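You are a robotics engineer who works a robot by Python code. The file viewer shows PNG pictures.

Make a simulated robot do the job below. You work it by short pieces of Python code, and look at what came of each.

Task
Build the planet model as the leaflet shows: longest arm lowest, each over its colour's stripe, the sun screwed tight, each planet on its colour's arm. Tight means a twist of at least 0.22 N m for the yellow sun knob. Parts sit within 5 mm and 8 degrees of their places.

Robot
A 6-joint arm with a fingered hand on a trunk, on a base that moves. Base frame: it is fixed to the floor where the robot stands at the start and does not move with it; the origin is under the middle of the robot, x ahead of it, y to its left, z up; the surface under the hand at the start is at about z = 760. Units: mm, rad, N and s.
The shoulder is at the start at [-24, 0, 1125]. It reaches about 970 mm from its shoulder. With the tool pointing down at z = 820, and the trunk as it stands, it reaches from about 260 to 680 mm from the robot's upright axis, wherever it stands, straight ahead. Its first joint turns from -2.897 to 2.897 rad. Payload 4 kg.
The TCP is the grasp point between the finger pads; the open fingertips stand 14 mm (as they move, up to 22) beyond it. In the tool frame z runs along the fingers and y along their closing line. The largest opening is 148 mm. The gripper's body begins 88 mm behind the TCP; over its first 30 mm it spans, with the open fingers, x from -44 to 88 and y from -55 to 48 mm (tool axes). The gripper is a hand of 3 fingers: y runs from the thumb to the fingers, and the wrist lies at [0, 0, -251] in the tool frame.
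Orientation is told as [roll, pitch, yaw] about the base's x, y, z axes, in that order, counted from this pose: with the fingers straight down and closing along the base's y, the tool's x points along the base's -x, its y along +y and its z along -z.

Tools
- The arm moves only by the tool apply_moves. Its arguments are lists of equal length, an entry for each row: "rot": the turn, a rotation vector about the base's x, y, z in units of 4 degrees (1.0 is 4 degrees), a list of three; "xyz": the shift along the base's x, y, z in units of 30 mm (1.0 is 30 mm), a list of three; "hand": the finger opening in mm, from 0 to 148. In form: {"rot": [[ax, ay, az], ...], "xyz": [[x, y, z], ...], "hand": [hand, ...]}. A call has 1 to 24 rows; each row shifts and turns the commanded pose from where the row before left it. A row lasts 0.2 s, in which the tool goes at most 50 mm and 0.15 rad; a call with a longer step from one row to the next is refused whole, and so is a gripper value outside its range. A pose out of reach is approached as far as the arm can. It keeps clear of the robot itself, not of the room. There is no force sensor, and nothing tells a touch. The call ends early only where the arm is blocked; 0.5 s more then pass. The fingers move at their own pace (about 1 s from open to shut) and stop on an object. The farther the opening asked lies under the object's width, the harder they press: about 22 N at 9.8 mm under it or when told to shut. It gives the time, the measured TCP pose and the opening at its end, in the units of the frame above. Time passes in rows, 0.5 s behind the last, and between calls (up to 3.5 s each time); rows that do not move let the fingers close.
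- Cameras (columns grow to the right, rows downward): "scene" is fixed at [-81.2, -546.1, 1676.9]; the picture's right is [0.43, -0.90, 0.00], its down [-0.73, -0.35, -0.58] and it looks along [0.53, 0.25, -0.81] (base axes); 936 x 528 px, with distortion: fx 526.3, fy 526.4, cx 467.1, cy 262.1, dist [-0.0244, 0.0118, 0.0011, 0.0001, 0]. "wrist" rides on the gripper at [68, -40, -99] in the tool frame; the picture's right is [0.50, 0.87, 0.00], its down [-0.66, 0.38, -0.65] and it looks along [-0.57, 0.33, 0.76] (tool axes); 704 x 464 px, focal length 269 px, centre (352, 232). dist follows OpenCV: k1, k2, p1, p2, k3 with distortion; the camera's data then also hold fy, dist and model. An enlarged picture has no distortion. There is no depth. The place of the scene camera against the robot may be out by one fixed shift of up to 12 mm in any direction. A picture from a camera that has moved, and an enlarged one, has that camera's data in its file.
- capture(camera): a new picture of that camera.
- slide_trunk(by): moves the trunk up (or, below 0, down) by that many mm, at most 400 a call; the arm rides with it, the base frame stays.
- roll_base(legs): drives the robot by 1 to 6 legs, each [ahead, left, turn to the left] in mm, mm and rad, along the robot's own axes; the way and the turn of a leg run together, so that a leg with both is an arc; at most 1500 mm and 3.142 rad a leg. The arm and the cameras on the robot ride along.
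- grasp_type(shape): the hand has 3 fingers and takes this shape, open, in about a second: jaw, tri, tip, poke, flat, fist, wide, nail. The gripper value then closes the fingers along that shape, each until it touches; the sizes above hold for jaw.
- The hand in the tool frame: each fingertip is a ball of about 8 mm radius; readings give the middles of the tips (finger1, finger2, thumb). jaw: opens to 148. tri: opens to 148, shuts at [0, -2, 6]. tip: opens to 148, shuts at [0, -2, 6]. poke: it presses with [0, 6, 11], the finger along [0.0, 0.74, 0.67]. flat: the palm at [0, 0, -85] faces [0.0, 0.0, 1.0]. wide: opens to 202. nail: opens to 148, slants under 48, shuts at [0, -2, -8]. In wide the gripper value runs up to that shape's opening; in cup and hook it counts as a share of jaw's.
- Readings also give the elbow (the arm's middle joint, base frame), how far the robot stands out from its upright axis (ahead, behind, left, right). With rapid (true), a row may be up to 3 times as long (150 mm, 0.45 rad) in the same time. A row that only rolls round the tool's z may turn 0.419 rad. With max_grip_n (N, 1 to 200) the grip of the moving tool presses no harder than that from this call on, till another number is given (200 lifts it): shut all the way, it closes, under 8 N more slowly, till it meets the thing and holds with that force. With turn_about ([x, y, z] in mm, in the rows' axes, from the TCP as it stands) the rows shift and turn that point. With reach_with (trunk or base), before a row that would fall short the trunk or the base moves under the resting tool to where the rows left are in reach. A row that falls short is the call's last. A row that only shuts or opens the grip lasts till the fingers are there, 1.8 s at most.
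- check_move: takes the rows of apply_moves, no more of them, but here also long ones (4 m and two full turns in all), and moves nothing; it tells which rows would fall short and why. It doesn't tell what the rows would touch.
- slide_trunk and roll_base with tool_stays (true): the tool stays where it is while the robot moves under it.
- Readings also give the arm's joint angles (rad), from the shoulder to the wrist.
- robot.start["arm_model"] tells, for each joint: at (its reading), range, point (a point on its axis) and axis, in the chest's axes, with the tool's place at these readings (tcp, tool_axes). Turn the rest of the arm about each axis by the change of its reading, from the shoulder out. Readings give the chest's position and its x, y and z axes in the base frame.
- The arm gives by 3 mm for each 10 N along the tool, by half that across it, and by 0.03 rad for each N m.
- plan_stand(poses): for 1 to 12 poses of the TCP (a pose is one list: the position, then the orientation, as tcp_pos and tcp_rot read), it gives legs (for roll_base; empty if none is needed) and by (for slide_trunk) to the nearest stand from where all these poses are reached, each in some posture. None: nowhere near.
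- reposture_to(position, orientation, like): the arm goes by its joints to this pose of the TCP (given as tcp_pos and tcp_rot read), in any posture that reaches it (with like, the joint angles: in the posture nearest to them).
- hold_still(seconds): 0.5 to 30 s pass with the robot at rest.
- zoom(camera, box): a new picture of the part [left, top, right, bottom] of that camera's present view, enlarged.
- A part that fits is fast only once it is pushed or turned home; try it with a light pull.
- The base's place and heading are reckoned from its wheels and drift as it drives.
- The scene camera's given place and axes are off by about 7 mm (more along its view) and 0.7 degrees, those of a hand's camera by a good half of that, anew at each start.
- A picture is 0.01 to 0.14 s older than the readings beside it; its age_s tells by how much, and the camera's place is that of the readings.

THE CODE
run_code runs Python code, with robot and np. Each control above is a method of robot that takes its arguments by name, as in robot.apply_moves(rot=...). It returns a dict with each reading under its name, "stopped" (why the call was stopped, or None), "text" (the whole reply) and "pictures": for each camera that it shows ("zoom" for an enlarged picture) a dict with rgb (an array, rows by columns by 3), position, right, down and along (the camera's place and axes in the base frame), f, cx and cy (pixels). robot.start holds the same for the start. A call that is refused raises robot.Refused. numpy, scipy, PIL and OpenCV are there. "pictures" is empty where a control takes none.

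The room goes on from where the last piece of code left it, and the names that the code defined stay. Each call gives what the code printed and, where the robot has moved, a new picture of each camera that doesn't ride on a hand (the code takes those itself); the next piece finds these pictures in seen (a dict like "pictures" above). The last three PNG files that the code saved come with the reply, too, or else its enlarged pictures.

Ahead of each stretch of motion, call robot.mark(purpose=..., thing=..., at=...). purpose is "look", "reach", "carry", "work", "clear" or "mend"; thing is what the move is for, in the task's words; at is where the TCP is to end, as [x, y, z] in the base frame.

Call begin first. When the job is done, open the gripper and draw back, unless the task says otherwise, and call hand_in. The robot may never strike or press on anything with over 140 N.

Request:
begin()

```text
The code runs in /workdir/runs/start0.
time: 0.0
tcp_pos: [445.4, -86.7, 1146.9]
tcp_rot: [0.0, -0.001, -0.001]
grip_width: 148.1
shape: jaw
fingertips: [[71.0, 40.1, 6.2], [-70.6, 40.8, 5.9], [0.5, -82.2, 6.0]]
joint angles: [0.197, 0.147, 0.0, 1.632, 0.028, 1.234, -1.775]
elbow: [114.1, -18.3, 1478.8]
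trunk travel left (down, up): [-275.0, 42.0]
robot x, y, heading: [-4.7, -2.9, -0.002]
stands out: [528.0, 278.0, 357.0, 260.0]
chest position: [-54.0, 0.5, 1129.9]
chest axes: [[0.9912, 0.0, -0.1322], [0.0, 1.0, 0.0], [0.1322, 0.0, 0.9912]]
at 0 s; pictures: scene
```

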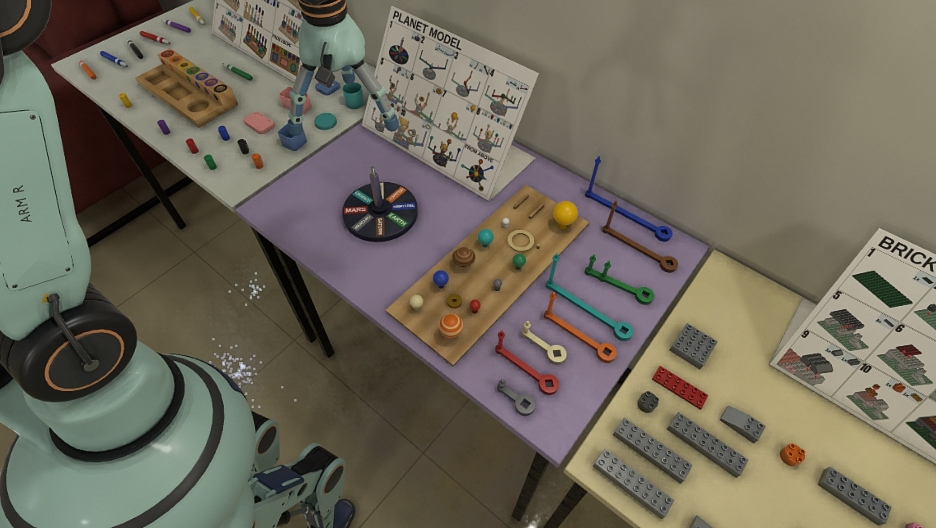

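```python
from PIL import Image
import cv2
print(robot.start.keys())
print(robot.start['arm_model'])
print({k:(v if k!='rgb' else v.shape) for k,v in robot.start['pictures']['scene'].items()})
def sv(r,name,key=None):
    p=r['pictures']; k=key or list(p.keys())[0]
    Image.fromarray(p[k]['rgb']).save(name); return p[k]
z=robot.zoom(camera='scene',box=[355,0,555,200]); sv(z,'a.png')
z=robot.zoom(camera='scene',box=[330,150,430,250]); sv(z,'b.png')
w=robot.capture(camera='wrist'); p=sv(w,'c.png')
print({k:(v if k!='rgb' else v.shape) for k,v in p.items()})
```

```text
dict_keys(['stopped', 'text', 'time', 'tcp_pos', 'tcp_rot', 'grip_width', 'shape', 'fingertips', 'joint angles', 'elbow', 'trunk travel left (down, up)', 'robot x, y, heading', 'stands out', 'chest position', 'chest axes', 'pictures', 'arm_model'])
{'at': [0.1967, 0.14591, 0.0, 1.63118, 0.0274, 1.23412, -1.77483], 'range': [[-2.86234, 2.86234], [-1.46608, 2.05949], [0.0, 0.0], [0.03491, 2.56563], [-2.86234, 2.86234], [-2.00713, 2.00713], [-3.00197, 3.00197]], 'point': [[30.0, 0.0, -167.5], [30.0, 0.0, 0.0], [46.0, -3.2, 111.1], [120.3, -18.0, 364.9], [234.1, -40.6, 379.5], [459.7, -85.6, 331.3], [469.0, -85.6, 262.0]], 'axis': [[0.0, 0.0, -1.0], [0.1954, 0.9807, 0.0], [0.0, 0.0, 0.0], [0.1954, 0.9807, 0.0], [0.96, -0.1912, -0.2048], [0.2008, 0.9793, 0.0268], [0.1326, -0.0001, -0.9912]], 'slides': [False, False, False, False, False, False, False], 'tcp': [492.9, -85.6, 82.9], 'tool_axes': [[-0.9912, 0.0, -0.1326], [0.0, 1.0, -0.0001], [0.1326, -0.0001, -0.9912]]}
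{'position': array([ -81.2, -546.1, 1676.9]), 'right': array([ 0.4276, -0.904 ,  0.    ]), 'down': array([-0.734 , -0.3472, -0.5837]), 'along': array([ 0.5277,  0.2496, -0.8119]), 'f': 526.3, 'cx': 467.1, 'cy': 262.1, 'fy': 526.4, 'dist': array([-0.0244,  0.0118,  0.0011,  0.0001,  0.    ]), 'model': 'radial', 'age_s': 0.035, 'rgb': (528, 936, 3)}
{'position': array([ 378.3, -124.5, 1245.8]), 'right': array([-5.005e-01,  8.657e-01,  3.000e-04]), 'down': array([0.6545, 0.3782, 0.6547]), 'along': array([ 0.5666,  0.3279, -0.7559]), 'f': 269.3, 'cx': 352.0, 'cy': 232.0, 'age_s': 0.05, 'rgb': (464, 704, 3)}
at 0 s; pictures: a.png, b.png, c.png
```

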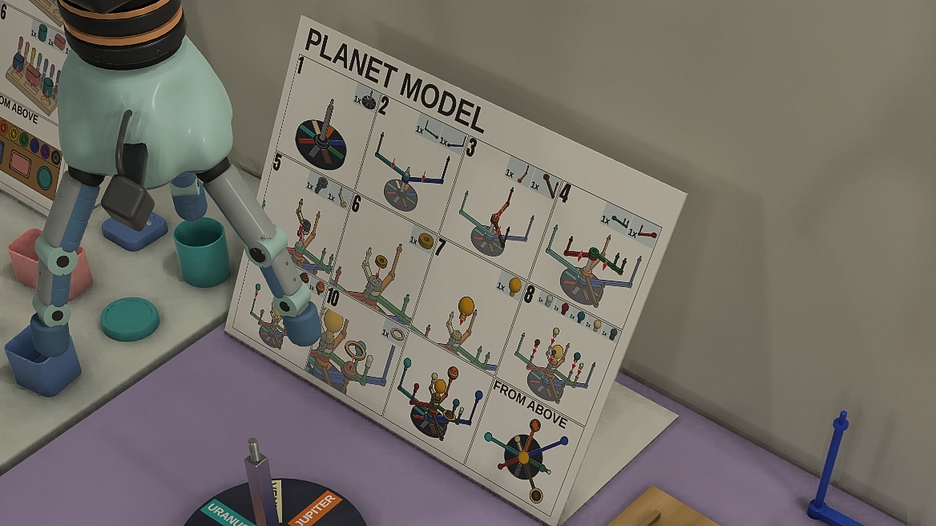

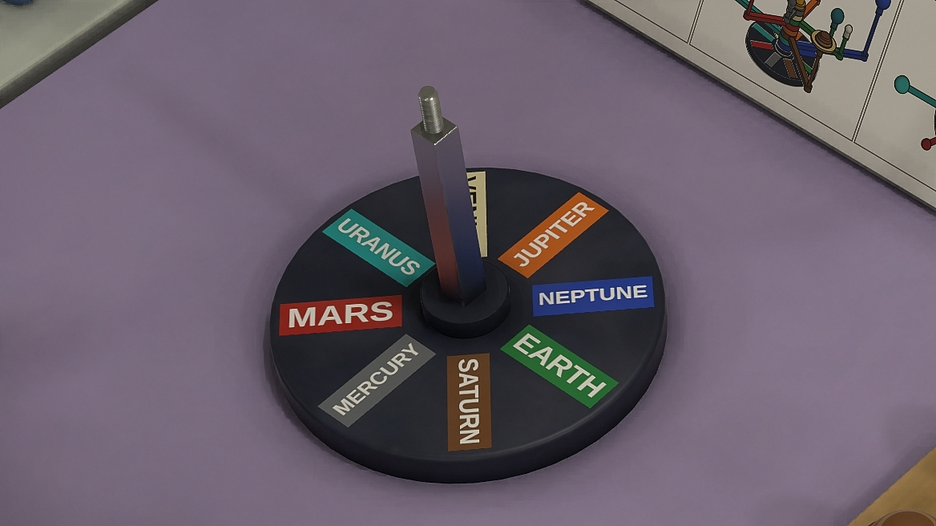

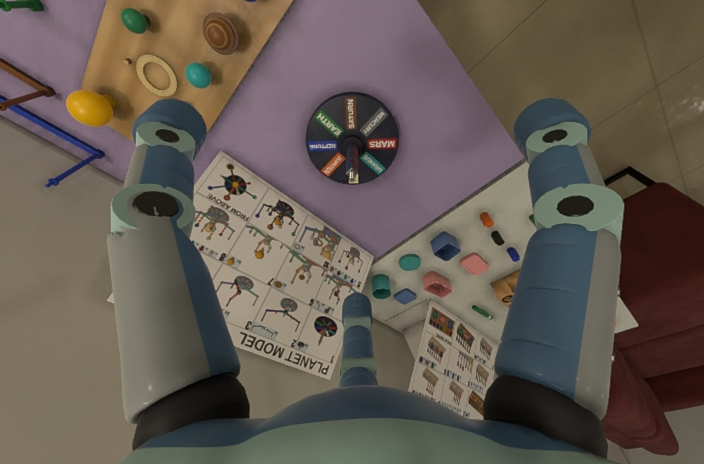

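```python
z=robot.zoom(camera='scene',box=[385,15,475,85]); sv(z,'a.png')
z=robot.zoom(camera='scene',box=[445,45,535,125]); sv(z,'b.png')
z=robot.zoom(camera='scene',box=[370,55,460,125]); sv(z,'c.png')
```

```text
at 0 s; pictures: a.png, b.png, c.png
```

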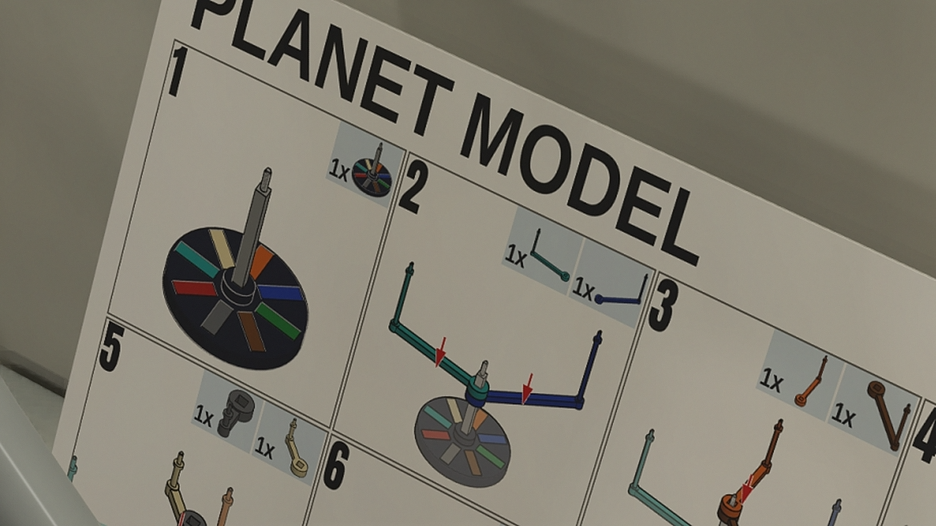

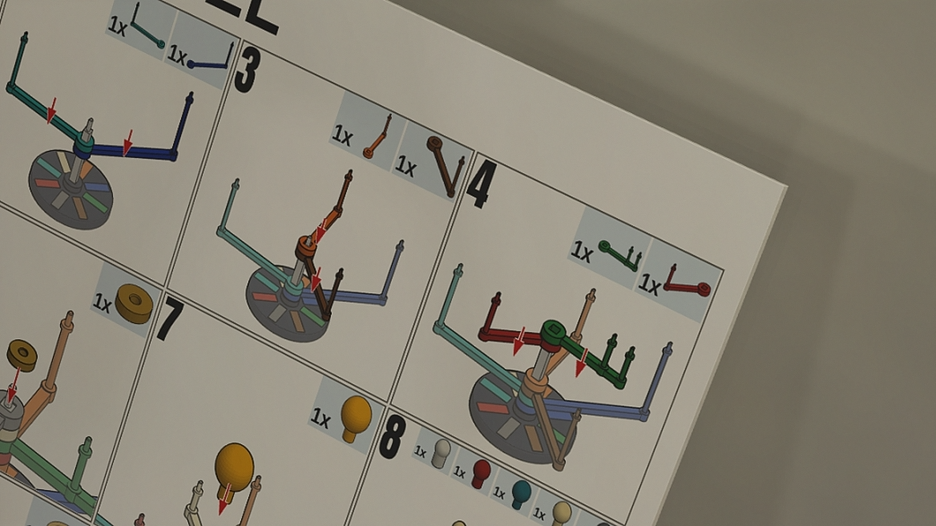

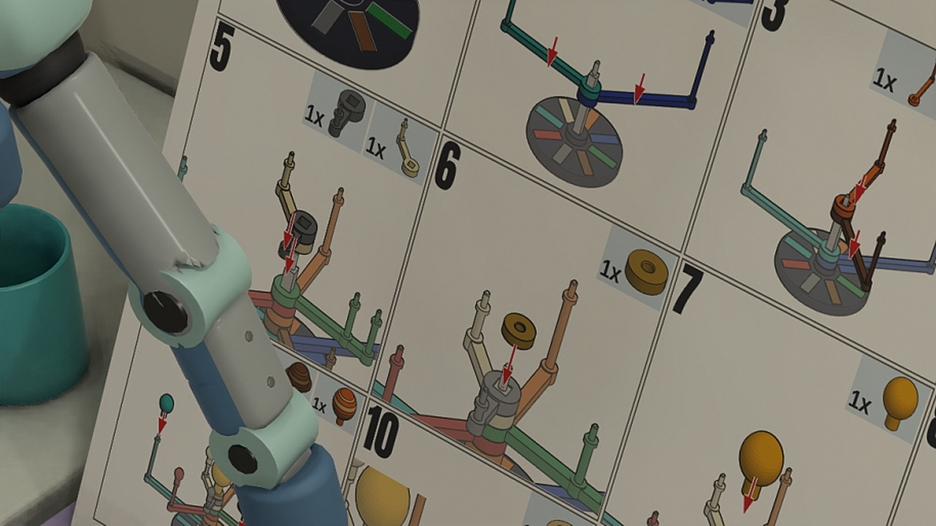

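```python
z=robot.zoom(camera='scene',box=[430,95,520,160]); sv(z,'a.png')
z=robot.zoom(camera='scene',box=[420,135,510,195]); sv(z,'b.png')
z=robot.zoom(camera='scene',box=[360,95,450,160]); sv(z,'c.png')
```

```text
at 0 s; pictures: a.png, b.png, c.png
```

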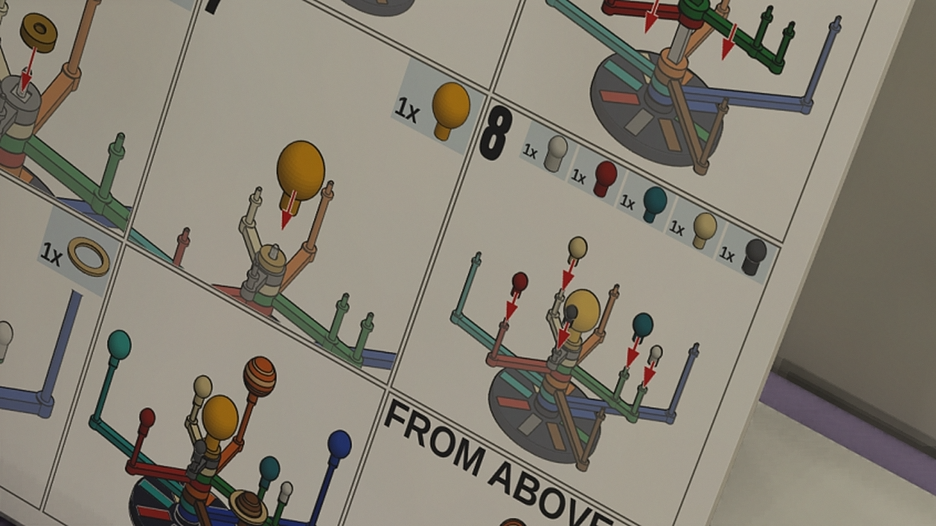

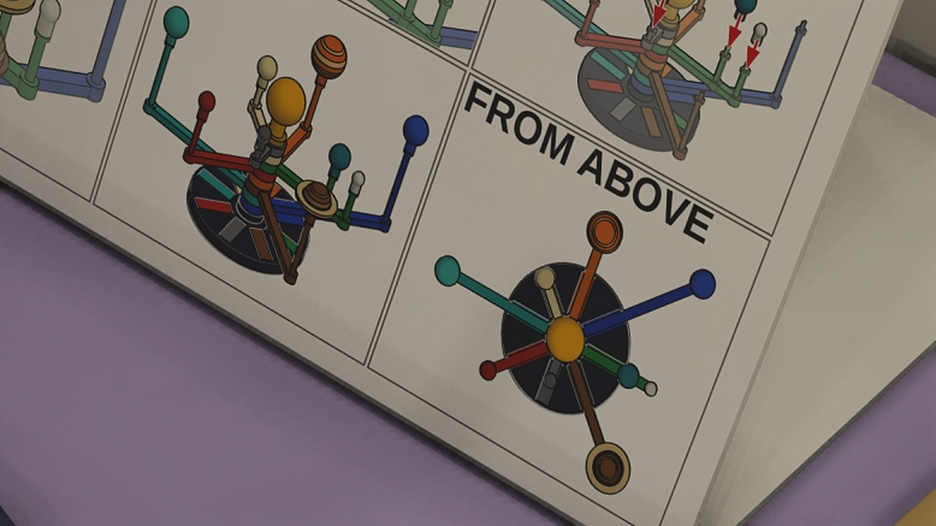

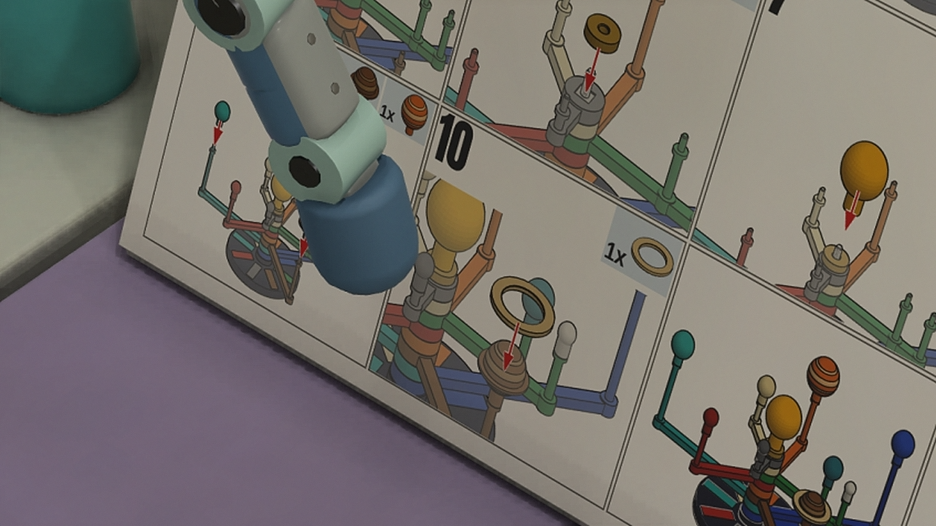

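```python
z=robot.zoom(camera='scene',box=[380,175,600,370]); sv(z,'a.png')
z=robot.zoom(camera='scene',box=[540,145,700,320]); sv(z,'b.png')
z=robot.zoom(camera='scene',box=[480,245,660,425]); sv(z,'c.png')
```

```text
at 0 s; pictures: a.png, b.png, c.png
```

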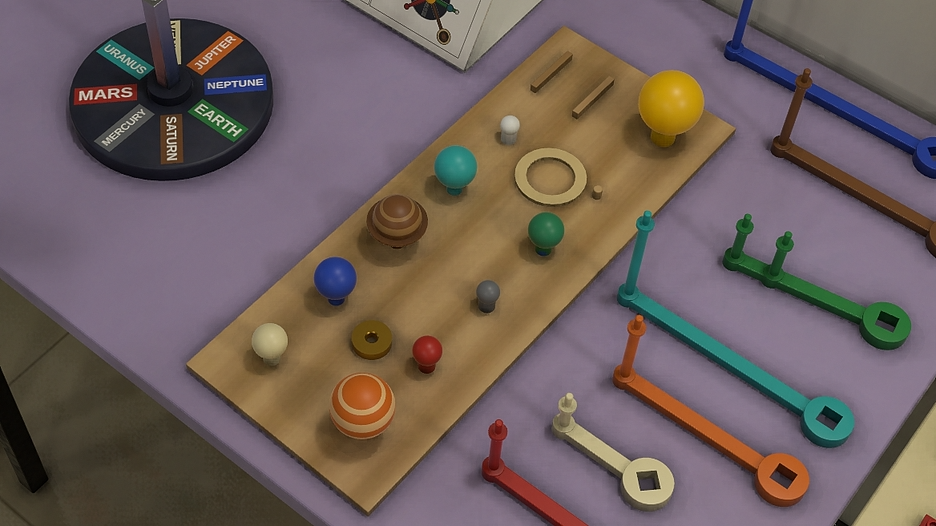

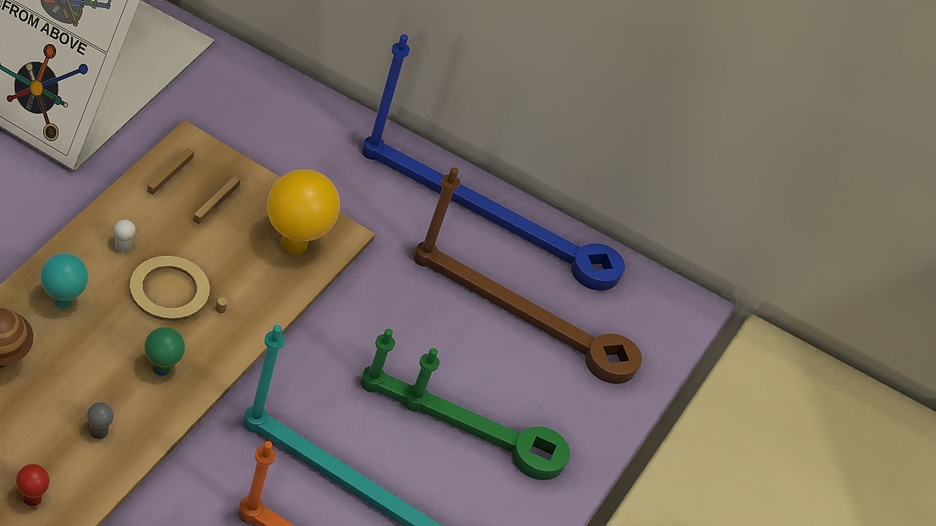

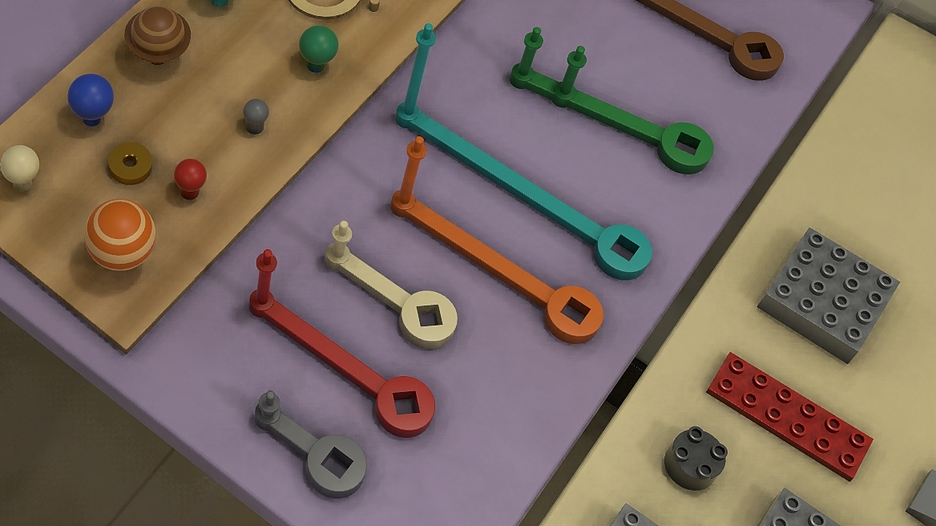

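```python
import pickle
from scipy.spatial.transform import Rotation as Rot
from scipy.optimize import least_squares
np.set_printoptions(precision=2,suppress=True,linewidth=160)
def camR(p): return np.array([p['right'],p['down'],p['along']],float).T
def proj(p,X):
    X=np.atleast_2d(np.array(X,float)); c=(X-p['position'])@camR(p)
    x=c[:,0]/c[:,2]; y=c[:,1]/c[:,2]
    if p.get('dist') is not None:
        k1,k2,p1,p2,k3=p['dist']; r2=x*x+y*y; s=1+k1*r2+k2*r2**2+k3*r2**3
        x,y=x*s+2*p1*x*y+p2*(r2+2*x*x), y*s+p1*(r2+2*y*y)+2*p2*x*y
    return np.c_[p['f']*x+p['cx'],p.get('fy',p['f'])*y+p['cy']]
def ray(p,u,v):
    x=(u-p['cx'])/p['f']; y=(v-p['cy'])/p.get('fy',p['f'])
    if p.get('dist') is not None:
        x,y=cv2.undistortPoints(np.array([[[x,y]]],float),np.eye(3),np.array(p['dist'],float))[0,0]
    d=camR(p)@np.array([x,y,1.]); return d/np.linalg.norm(d)
def onz(p,u,v,z):
    d=ray(p,u,v); return p['position']+d*(z-p['position'][2])/d[2]
def tri(obs):
    A=np.zeros((3,3));b=np.zeros(3)
    for p,u,v in obs:
        d=ray(p,u,v); M=np.eye(3)-np.outer(d,d); A+=M; b+=M@p['position']
    X=np.linalg.solve(A,b)
    return X,[np.linalg.norm(np.cross(ray(p,u,v),X-p['position'])) for p,u,v in obs]
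def Z(cam,box,name=None):
    r=robot.zoom(camera=cam,box=[float(b) for b in box]); p=r['pictures']['zoom']
    if name: Image.fromarray(p['rgb']).save(name)
    return p
S0=robot.start['pictures']['scene']; W0=p
zb=Z('scene',[330,150,430,250],'a.png')
print({k:(v if k!='rgb' else v.shape) for k,v in zb.items()})
zw=Z('wrist',[292,80,412,200],'b.png')
print({k:(v if k!='rgb' else v.shape) for k,v in zw.items()})
zw2=Z('wrist',[0,0,260,200],'c.png')
for n,(u,v) in dict(base=(380,211),blueH=(664,233),blueE=(590,194),brownH=(669,263),brownE=(606,230),greenH=(646,295),greenE=(590,271),tealH=(624,330),tealE=(550,285),orH=(607,352),orE=(548,315),creamH=(557,353),creamE=(526,333),redH=(549,383),redE=(500,349),greyH=(524,405),greyE=(503,389),t1=(237,210),t2=(556,465),t3=(709,250),tr1=(388,313),tr2=(454,364),tr3=(588,224),tr4=(526,186)).items():
    print(n,onz(S0,u,v,765))
```

```text
{'position': array([ -81.2, -546.1, 1676.9]), 'right': array([ 0.43, -0.9 ,  0.  ]), 'down': array([-0.73, -0.35, -0.58]), 'along': array([ 0.53,  0.25, -0.81]), 'f': 2755.8, 'cx': 925.2, 'cy': 588.8, 'age_s': 0.035, 'rgb': (526, 936, 3)}
{'position': array([ 378.3, -124.5, 1245.8]), 'right': array([-0.5 ,  0.87,  0.  ]), 'down': array([0.65, 0.38, 0.65]), 'along': array([ 0.57,  0.33, -0.76]), 'f': 1041.4, 'cx': 352.0, 'cy': 587.7, 'age_s': 0.05, 'rgb': (464, 704, 3)}
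base [556.66 -23.05 765.  ]
blueH [ 771.73 -628.47  765.  ]
blueE [ 814.28 -443.13  765.  ]
brownH [ 694.19 -657.01  765.  ]
brownE [ 724.33 -508.7   765.  ]
greenH [ 593.29 -632.27  765.  ]
greenE [ 601.6  -510.16  765.  ]
tealH [ 495.   -613.21  765.  ]
tealE [ 532.14 -445.87  765.  ]
orH [ 434.97 -596.63  765.  ]
orE [ 463.16 -466.84  765.  ]
creamH [ 392.34 -511.09  765.  ]
creamE [ 406.93 -442.04  765.  ]
redH [ 329.01 -518.21  765.  ]
redE [ 353.78 -409.81  765.  ]
greyH [ 270.71 -492.18  765.  ]
greyE [ 282.36 -446.43  765.  ]
t1 [418.48 278.24 765.  ]
t2 [ 196.99 -579.26  765.  ]
t3 [ 766.71 -728.55  765.  ]
tr1 [ 330.88 -176.48  765.  ]
tr2 [ 288.44 -344.1   765.  ]
tr3 [ 723.78 -466.92  765.  ]
tr4 [ 773.61 -297.15  765.  ]
at 0 s; pictures: a.png, b.png, c.png
```

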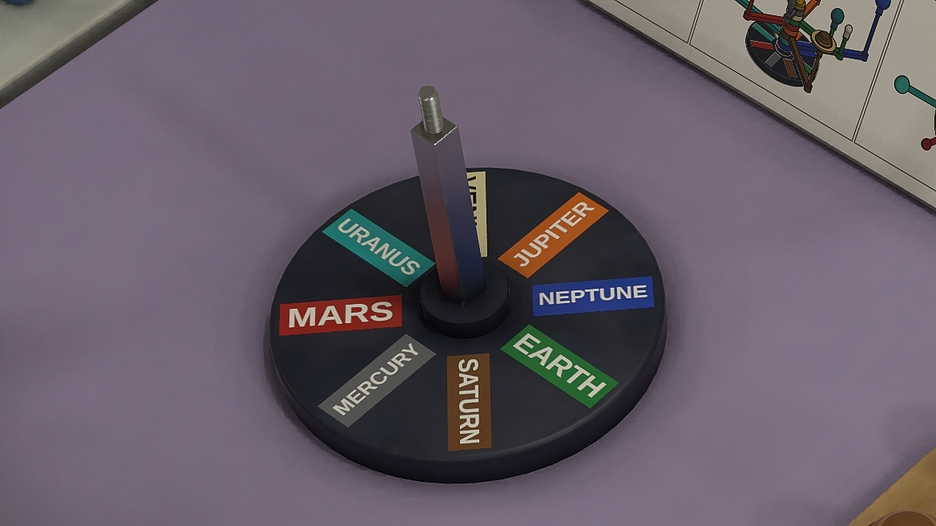

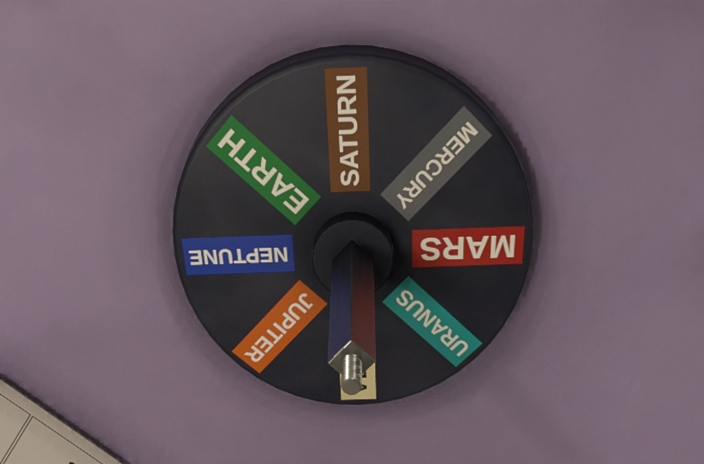

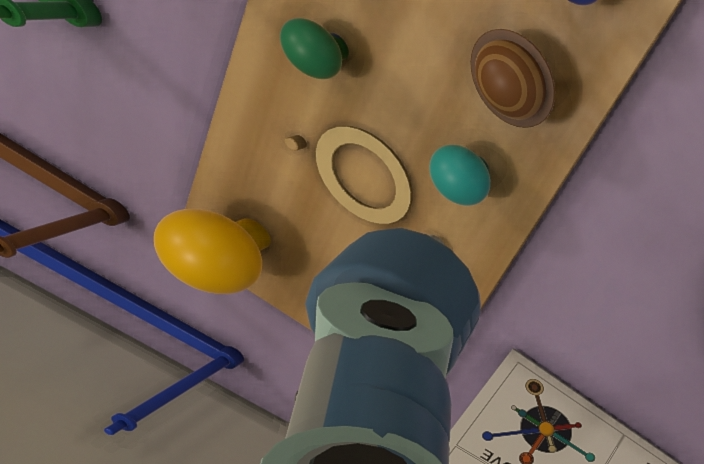

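```python
for n,a,b in [('tip',(429,90),(352,385)),('sqtop',(435,132),(351,357)),('collar',(465,291),(353,250)),('nep_o1',(651,277),(182,239)),('nep_o2',(655,307),(184,275)),('mars_o1',(280,304),(524,263)),('mars_o2',(280,335),(524,226)),('sat1',(448,451),(366,67)),('sat2',(492,448),(324,69))]:
    print(n,tri([(zb,*a),(zw,*b)]))
def crop(p,box,name=None,s=3):
    im=Image.fromarray(p['rgb']).crop(box); im=im.resize((im.width*s,im.height*s),Image.BICUBIC)
    if name: im.save(name)
    return im
z1=Z('scene',[575,150,731,238],'a.png')
z2=Z('scene',[545,270,701,358],'b.png')
z3=Z('scene',[470,335,626,423],'c.png')
print(robot.plan_stand(poses=[[772,-600,770,0,0,0],[557,-23,800,0,0,0]]))
print(robot.plan_stand(poses=[[772,-600,770,0,0,0],[557,-23,800,0,0,0],[557,-23,950,0,0,0],[270,-490,770,0,0,0]]))
print(robot.plan_stand(poses=[[772,-600,770,0,0,0]]))
```

```text
tip (array([546.2 , -30.94, 913.88]), [np.float64(3.4078822748321436), np.float64(3.4078822748323288)])
sqtop (array([546.93, -30.11, 890.48]), [np.float64(2.6186966814656594), np.float64(2.6186966814655706)])
collar (array([543.28, -31.63, 800.54]), [np.float64(2.913087680122576), np.float64(2.913087680122725)])
nep_o1 (array([ 577.94, -100.45,  804.05]), [np.float64(5.773365475372392), np.float64(5.773365475372485)])
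nep_o2 (array([612.88, -84.84, 747.68]), [np.float64(1.2314445778633585), np.float64(1.2314445778632392)])
mars_o1 (array([512.05,  41.81, 790.04]), [np.float64(1.5203561648809916), np.float64(1.5203561648811603)])
mars_o2 (array([498.08,  32.33, 789.15]), [np.float64(1.037972205885327), np.float64(1.037972205885324)])
sat1 (array([478.82, -60.87, 781.61]), [np.float64(1.185404614356768), np.float64(1.185404614356918)])
sat2 (array([488.84, -75.47, 779.81]), [np.float64(1.5181853374610685), np.float64(1.5181853374610363)])
{'stopped': None, 'text': 'legs: [[300.0, -150.0, 0.0]]\nby: -200.0', 'legs': [[300.0, -150.0, 0.0]], 'by': -200.0, 'pictures': {}}
{'stopped': None, 'text': 'legs: [[300.0, -150.0, 0.0]]\nby: -200.0', 'legs': [[300.0, -150.0, 0.0]], 'by': -200.0, 'pictures': {}}
{'stopped': None, 'text': 'legs: [[300.0, -150.0, 0.0]]\nby: -200.0', 'legs': [[300.0, -150.0, 0.0]], 'by': -200.0, 'pictures': {}}
at 0 s; pictures: scene, a.png, b.png, c.png
```

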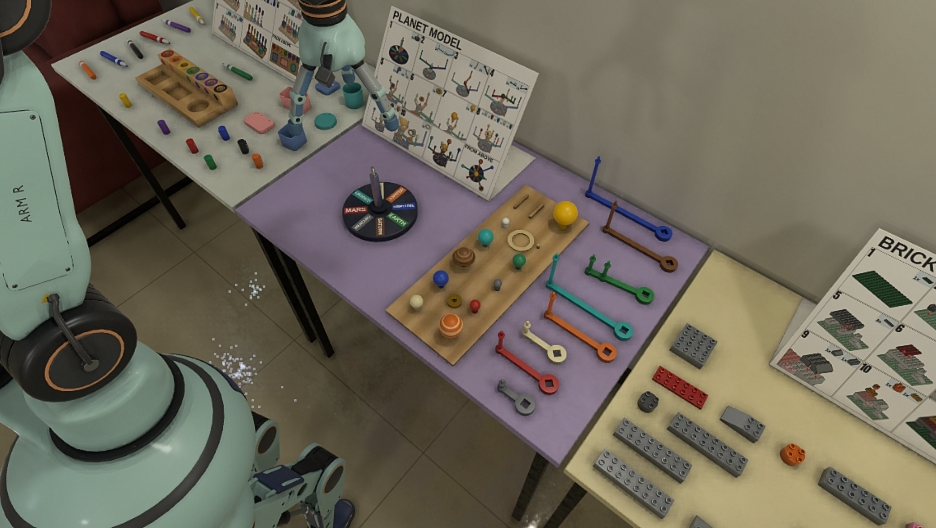

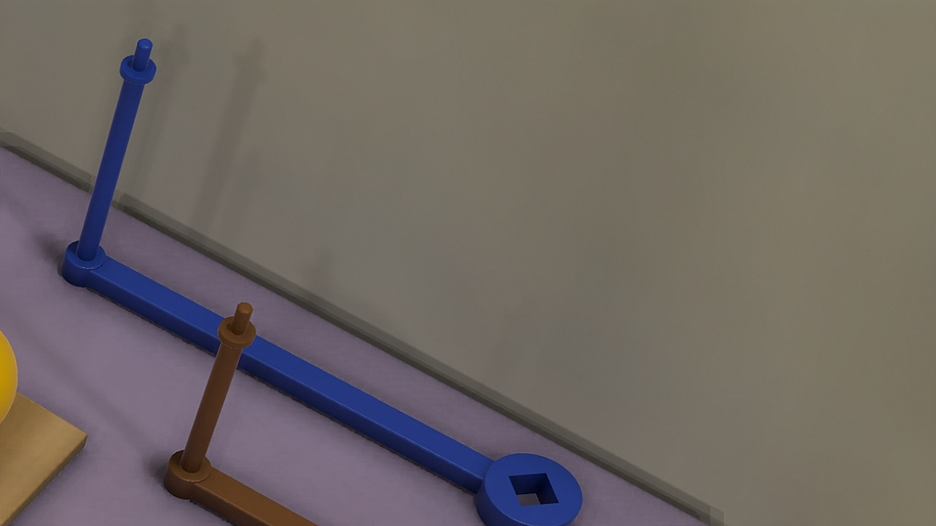

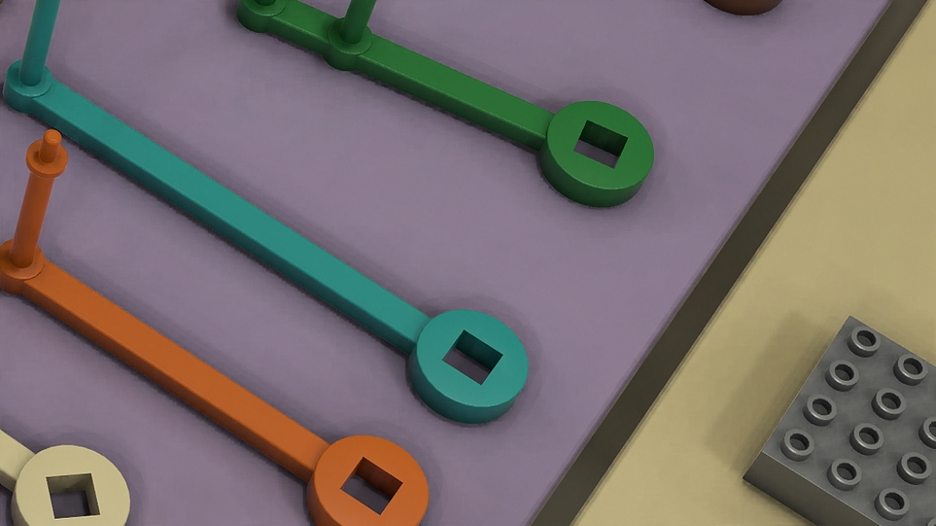

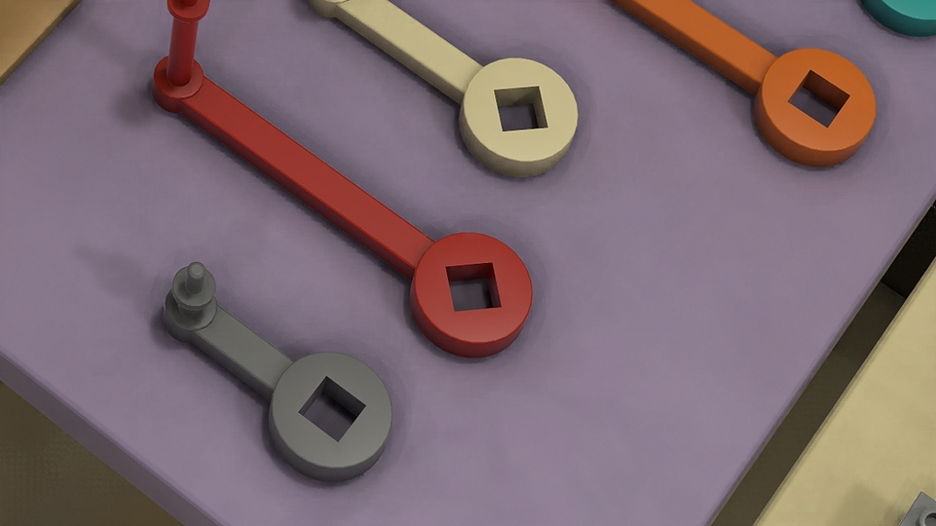

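```python
for d in [600,650,680,700,720,750,780,810,850,900]:
    print(d,robot.plan_stand(poses=[[d,0,770,0,0,0]])['text'].replace('\n',' '), '|', robot.plan_stand(poses=[[d,0,770,0,-0.3,0]])['text'].replace('\n',' '))
cur=np.array([445.4,-86.7,1146.9])
for d in [680,720,760,800,850]:
    r=robot.check_move(rot=[[0,0,0]],xyz=[list((np.array([d,0,770])-cur)/30)],hand=[100]); print(d,r['text'])
Z('scene',[0,228,500,528],'a.png');
```

```text
600 legs: [[75.0, 0.0, 0.0]] by: 0.0 | legs: [] by: 0.0
650 legs: [[150.0, 0.0, 0.0]] by: 0.0 | legs: [[75.0, 0.0, 0.0]] by: 0.0
680 legs: [[150.0, 0.0, 0.0]] by: 0.0 | legs: [[75.0, 0.0, 0.0]] by: 0.0
700 legs: [[150.0, 0.0, 0.0]] by: 0.0 | legs: [[75.0, 0.0, 0.0]] by: 0.0
720 legs: [[225.0, 0.0, 0.0]] by: 0.0 | legs: [[150.0, 0.0, 0.0]] by: 0.0
750 legs: [[225.0, 0.0, 0.0]] by: 0.0 | legs: [[150.0, 0.0, 0.0]] by: 0.0
780 legs: [[225.0, 0.0, 0.0]] by: 0.0 | legs: [[225.0, 0.0, 0.0]] by: 0.0
810 legs: [[300.0, -75.0, 0.0]] by: -200.0 | legs: [[225.0, 0.0, 0.0]] by: 0.0
850 legs: [[300.0, -75.0, 0.0]] by: -200.0 | legs: [[225.0, 0.0, 0.0]] by: 0.0
900 legs: [[300.0, -75.0, 0.0]] by: -200.0 | legs: [[300.0, -75.0, 0.0]] by: -200.0
680 every row is in reach
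fingertips at the last pose, as now bent (base frame): [[609.0, 42.0, 763.0], [751.0, 42.0, 764.0], [680.0, -81.0, 763.0]]
720 would fall short: row 1 (row 1: the arm is stretched; short by 41.0 mm and 0.0 rad; no clear posture reaches the last pose from here; it does with the base 100.0 mm ahead and 0.0 to the left; it does with the tool turned by [0.0, -0.524, 0.0] rad about the base axes; with reach_with the robot looks for a place from which the rows are in reach)
fingertips at the last pose, as now bent (base frame): [[649.0, 42.0, 763.0], [791.0, 42.0, 764.0], [720.0, -81.0, 763.0]]
760 would fall short: row 1 (row 1: the arm is stretched; short by 97.0 mm and 0.0 rad; no clear posture reaches the last pose from here; it does with the base 200.0 mm ahead and 0.0 to the left; with reach_with the robot looks for a place from which the rows are in reach)
fingertips at the last pose, as now bent (base frame): [[689.0, 42.0, 763.0], [831.0, 42.0, 764.0], [760.0, -81.0, 763.0]]
800 would fall short: row 1 (row 1: the arm is stretched; short by 147.0 mm and 0.0 rad; no clear posture reaches the last pose from here; it does with the base 200.0 mm ahead and 0.0 to the left; with reach_with the robot looks for a place from which the rows are in reach)
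fingertips at the last pose, as now bent (base frame): [[729.0, 42.0, 763.0], [871.0, 42.0, 764.0], [800.0, -81.0, 763.0]]
850 would fall short: row 1 (row 1: the arm is stretched; short by 210.0 mm and 0.0 rad; no clear posture reaches the last pose from here; it does with the base 300.0 mm ahead and 0.0 to the left; with reach_with the robot looks for a place from which the rows are in reach)
fingertips at the last pose, as now bent (base frame): [[779.0, 42.0, 763.0], [921.0, 42.0, 764.0], [850.0, -81.0, 763.0]]
at 0 s; pictures: scene, a.png
```

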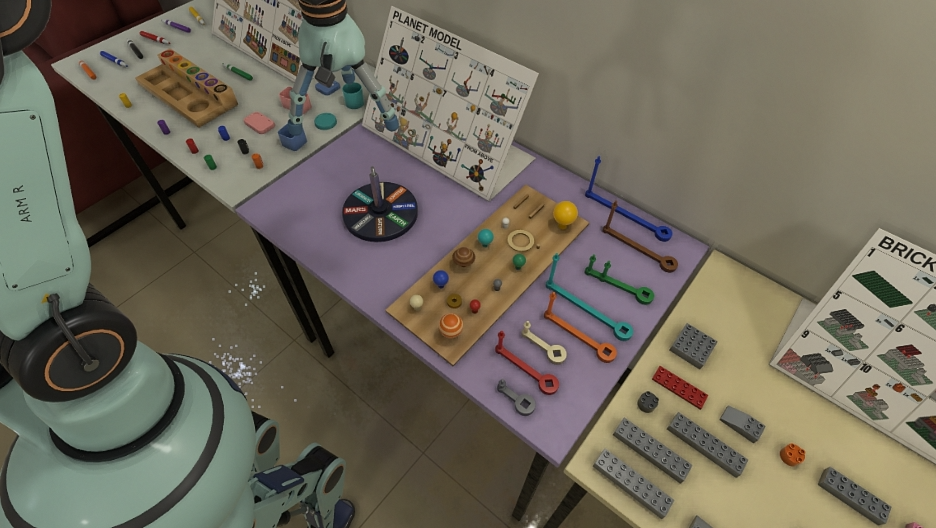

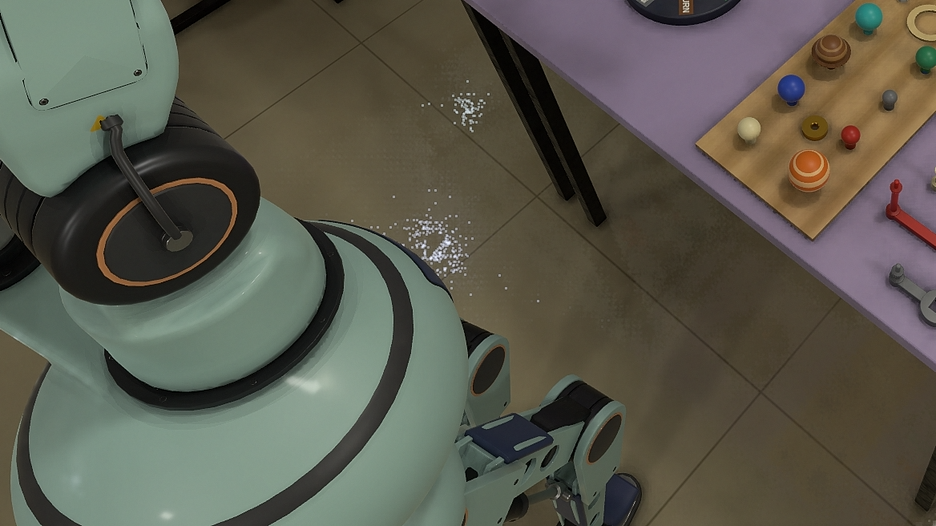

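```python
zr=Z('scene',[0,228,500,528])
CA=np.array(robot.start['chest axes']).T; CP=np.array(robot.start['chest position'])
from PIL import ImageDraw
def circ(x0,z0,R,n=200):
    t=np.linspace(0,2*np.pi,n); return (np.c_[x0+R*np.cos(t),R*np.sin(t),np.full(n,z0)])@CA.T+CP
def fitc(pts,x0=None):
    def f(q):
        xx=q[2] if x0 is None else x0
        uv=proj(zr,circ(xx,q[0],q[1],2000)); return [np.min(np.linalg.norm(uv-np.array(a),axis=1)) for a in pts]
    r=least_squares(f,[-220,150]+([30] if x0 is None else []),diff_step=1e-2,x_scale=10); return r.x,r.fun
print(fitc([(330,230),(385,264),(403,310),(395,380),(340,460),(222,524),(45,375),(22,440),(30,500)]))
print(fitc([(310,225),(336,280),(300,355),(190,400),(110,360)]))
out=[(350,225),(400,247),(440,287),(462,325),(468,370),(466,420),(25,400),(12,460),(15,520)]
def f(q):
    c=CP+CA@np.array([q[0],0,q[1]]); return [np.linalg.norm(np.cross(ray(zr,*a),c-zr['position']))-q[2] for a in out]
r=least_squares(f,[30,-350,200]); print(r.x,r.fun, CP+CA@np.array([r.x[0],0,r.x[1]]))
for z in (0,): print('leg',onz(zr,600,222,0),onz(zr,567,197,0),onz(zr,928,500,0),'foot',onz(zr,630,480,30))
for a in [(237,210),(556,465),(709,250),(534,155)]: print(onz(S0,*a,760))
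print('knee',[onz(zr,600,395,z) for z in (300,400,500)])
```

```text
(array([-197.67,  135.72,   -4.86]), array([2.46, 0.25, 0.81, 4.11, 2.92, 9.24, 2.66, 0.47, 4.57]))
(array([-144.26,   80.12,   26.38]), array([0.29, 1.75, 3.58, 2.4 , 0.84]))
[  -5.07 -283.59  166.14] [-0.12  1.06 -0.03  1.37 -1.63 -0.51 -2.   -0.7   2.56] [-96.51   0.5  849.48]
leg [444.22 228.89   0.  ] [462.24 321.42   0.  ] [ 251.4 -558.3    0. ] foot [ 60.88 -96.35  30.  ]
[421.22 282.76 760.  ]
[ 198.51 -579.44  760.  ]
[ 771.36 -729.55  760.  ]
[ 887.19 -274.46  760.  ]
knee [array([116.81, -66.82, 300.  ]), array([ 102.43, -101.63,  400.  ]), array([  88.05, -136.44,  500.  ])]
at 0 s; pictures: 051_zoom.png
```

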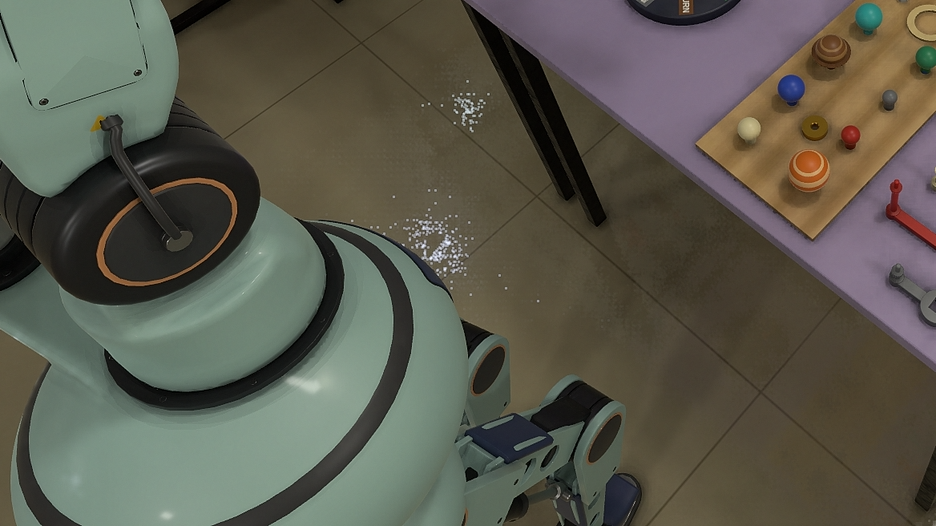

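```python
za=Z('scene',[580,200,780,440],'a.png')
zc=Z('scene',[0,0,320,180],'b.png')
zd=Z('wrist',[0,60,330,400],'c.png')
```

```text
at 0 s; pictures: a.png, b.png, c.png
```

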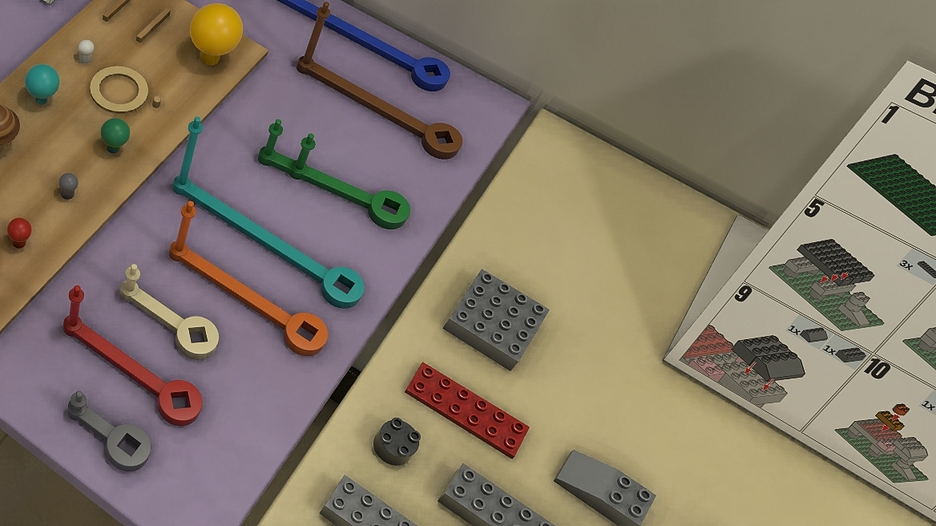

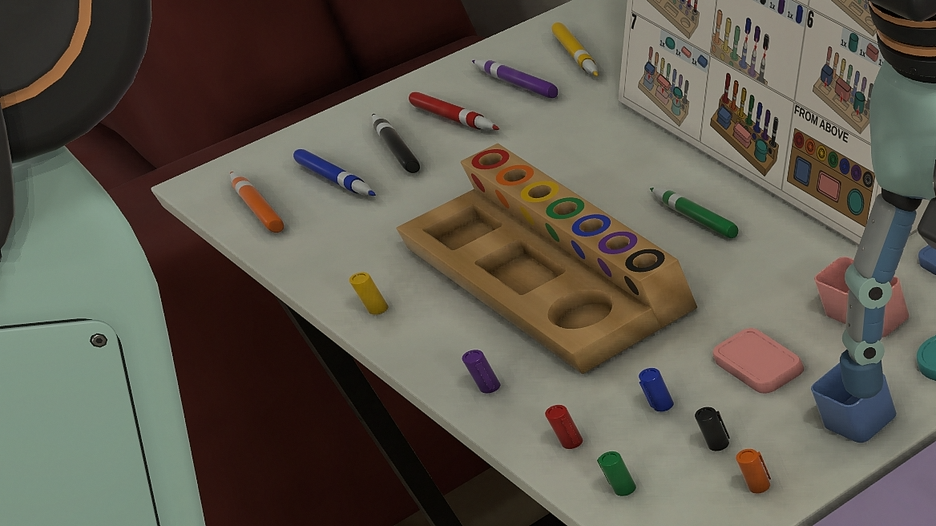

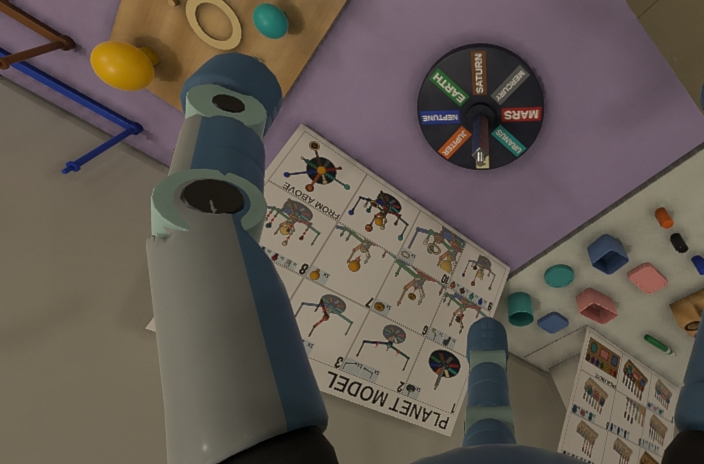

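```python
ang=np.arctan2(*( (onz(S0,237,210,760)-onz(S0,556,465,760))[[1,0]] ))-np.pi/2
print(np.degrees(ang))
U=np.array([np.cos(ang),np.sin(ang),0]); V=np.array([-np.sin(ang),np.cos(ang),0])
uv=lambda X: np.array([X@U,X@V,X[2]])
print('edges',[uv(onz(S0,*a,760)) for a in [(237,210),(556,465),(709,250),(534,155)]])
zg=Z('scene',[590,300,700,410]); im=np.clip(zg['rgb'].astype(float)*2.2,0,255).astype(np.uint8); Image.fromarray(im).save('a.png')
zs=Z('scene',[560,130,716,218]); im=np.clip((zs['rgb'].astype(float)-70)*5,0,255).astype(np.uint8); Image.fromarray(im).save('b.png')
zt=Z('scene',[440,300,596,388]); im=np.clip((zt['rgb'].astype(float)-70)*4,0,255).astype(np.uint8); Image.fromarray(im).save('c.png')
print('bluetop',tri([(z1,145,42),(zw2,108,431)]), 'blue foot',tri([(z1,88,255),(zw2,228,357)]))
print('brown foot',tri([(z1,190,468),(zw2,110,210)]))
```

```text
-14.48301093998376
edges [array([337.12, 379.12, 760.  ]), array([ 337.12, -511.38,  760.  ]), array([ 929.3 , -513.45,  760.  ]), array([927.64, -43.86, 760.  ])]
bluetop (array([ 827.12, -438.92,  867.66]), [np.float64(2.5353895482105906), np.float64(2.5353895482105138)]) blue foot (array([ 827.  , -438.84,  751.16]), [np.float64(3.870857557595897), np.float64(3.8708575575959383)])
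brown foot (array([ 736.15, -507.77,  752.62]), [np.float64(3.4944723050028093), np.float64(3.494472305002715)])
at 0 s; pictures: a.png, b.png, c.png
```

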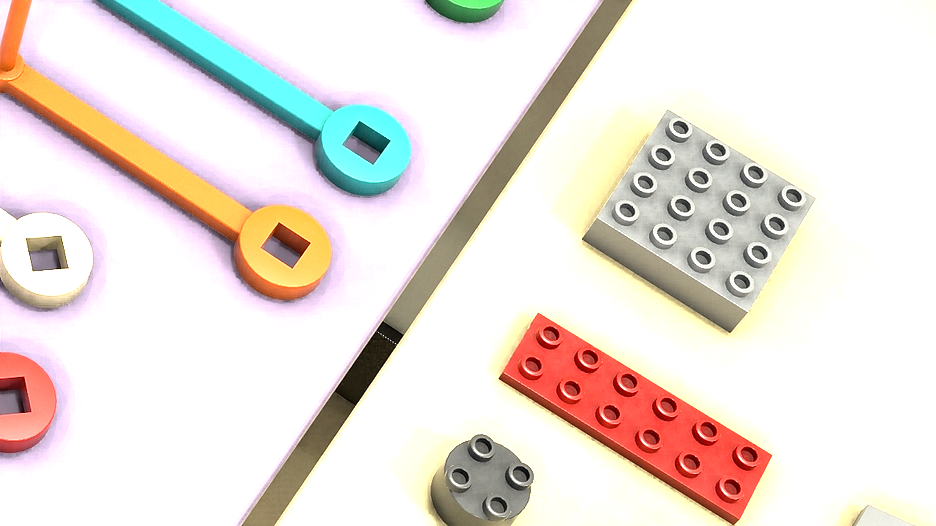

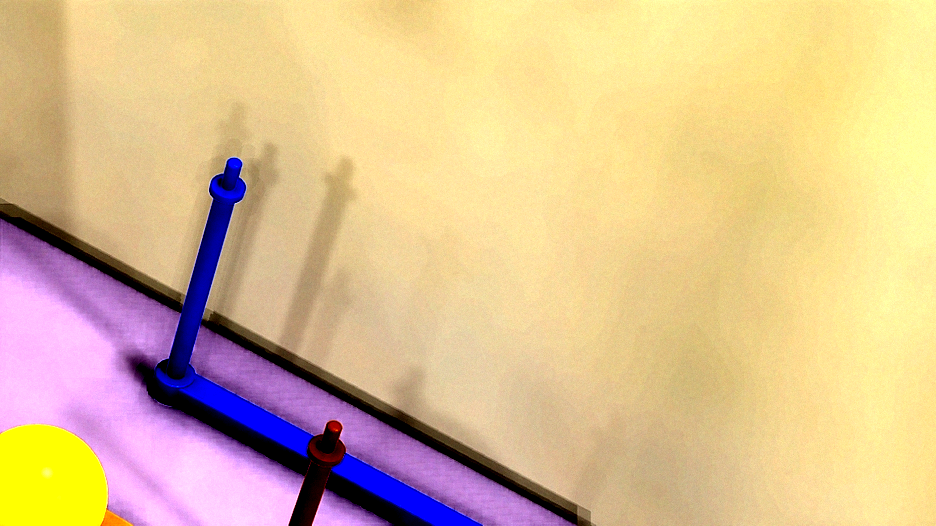

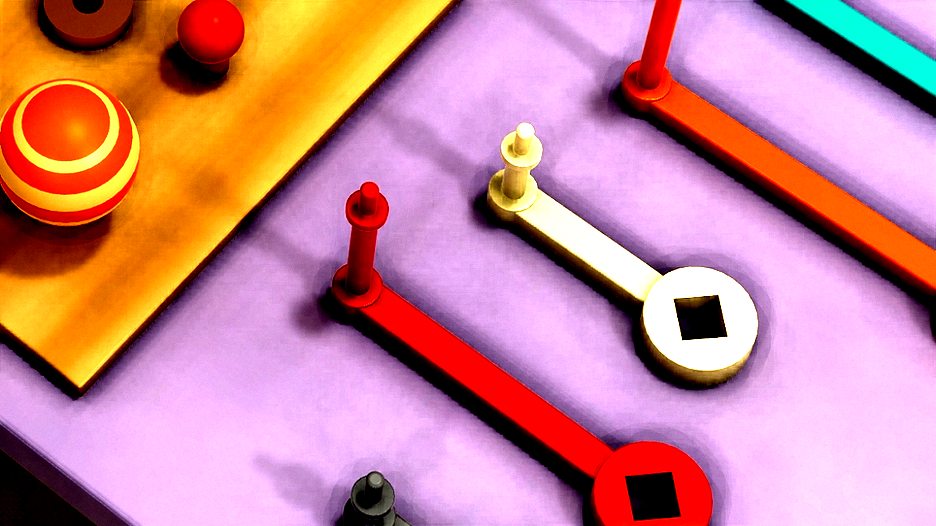

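```python
print(uv(onz(zg,345,398,0)), [uv(onz(zg,392,326,z)) for z in (60,80,100,120)], [uv(onz(zg,387,335,z)) for z in (60,80,100,120)])
print('blue hub',uv(onz(z1,530,490,772)),'foot',uv(onz(z1,86,257,772)))
print('edge',[uv(onz(z1,*a,760)) for a in [(0,147),(300,305),(700,517)]])
print('wrist: edge',[uv(onz(zw2,*a,760)) for a in [(0,268),(285,427)]],'foot',uv(onz(zw2,228,357,772)))
print('leg',uv(onz(zr,600,222,0)))
```

```text
[ 926.05 -494.91   -0.  ] [array([ 962.21, -495.  ,   60.  ]), array([ 951.03, -495.67,   80.  ]), array([ 939.84, -496.33,  100.  ]), array([ 928.66, -497.  ,  120.  ])] [array([ 954.07, -495.7 ,   60.  ]), array([ 942.98, -496.36,   80.  ]), array([ 931.9 , -497.02,  100.  ]), array([ 920.81, -497.68,  120.  ])]
blue hub [ 899.85 -414.9   772.  ] foot [ 894.98 -224.19  772.  ]
edge [array([ 936.16, -159.58,  760.  ]), array([ 938.19, -298.8 ,  760.  ]), array([ 940.06, -468.34,  760.  ])]
wrist: edge [array([ 934.79, -353.97,  760.  ]), array([ 935.81, -160.53,  760.  ])] foot [ 883.57 -209.33  772.  ]
leg [372.86 332.71   0.  ]
at 0 s; pictures: none, as the robot has not moved
```

```python
def vert(p,P0,u,v):
    d=ray(p,u,v); A=np.c_[d,-np.array([0,0,1.])]; s=np.linalg.lstsq(A,P0-p['position'],rcond=None)[0]
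    return s[1], np.linalg.norm(A@s-(P0-p['position']))
zb6=Z('scene',[340,160,420,248])
crop(zb6,(400,20,540,340),'a.png',3)
crop(z3,(390,210,560,380),'b.png',5)
zw6=Z('wrist',[322,120,382,190],'c.png')
print(zb6['f'],zw6['f'])
```

```text
3135.5 1785.3
at 0 s; pictures: a.png, b.png, c.png
```

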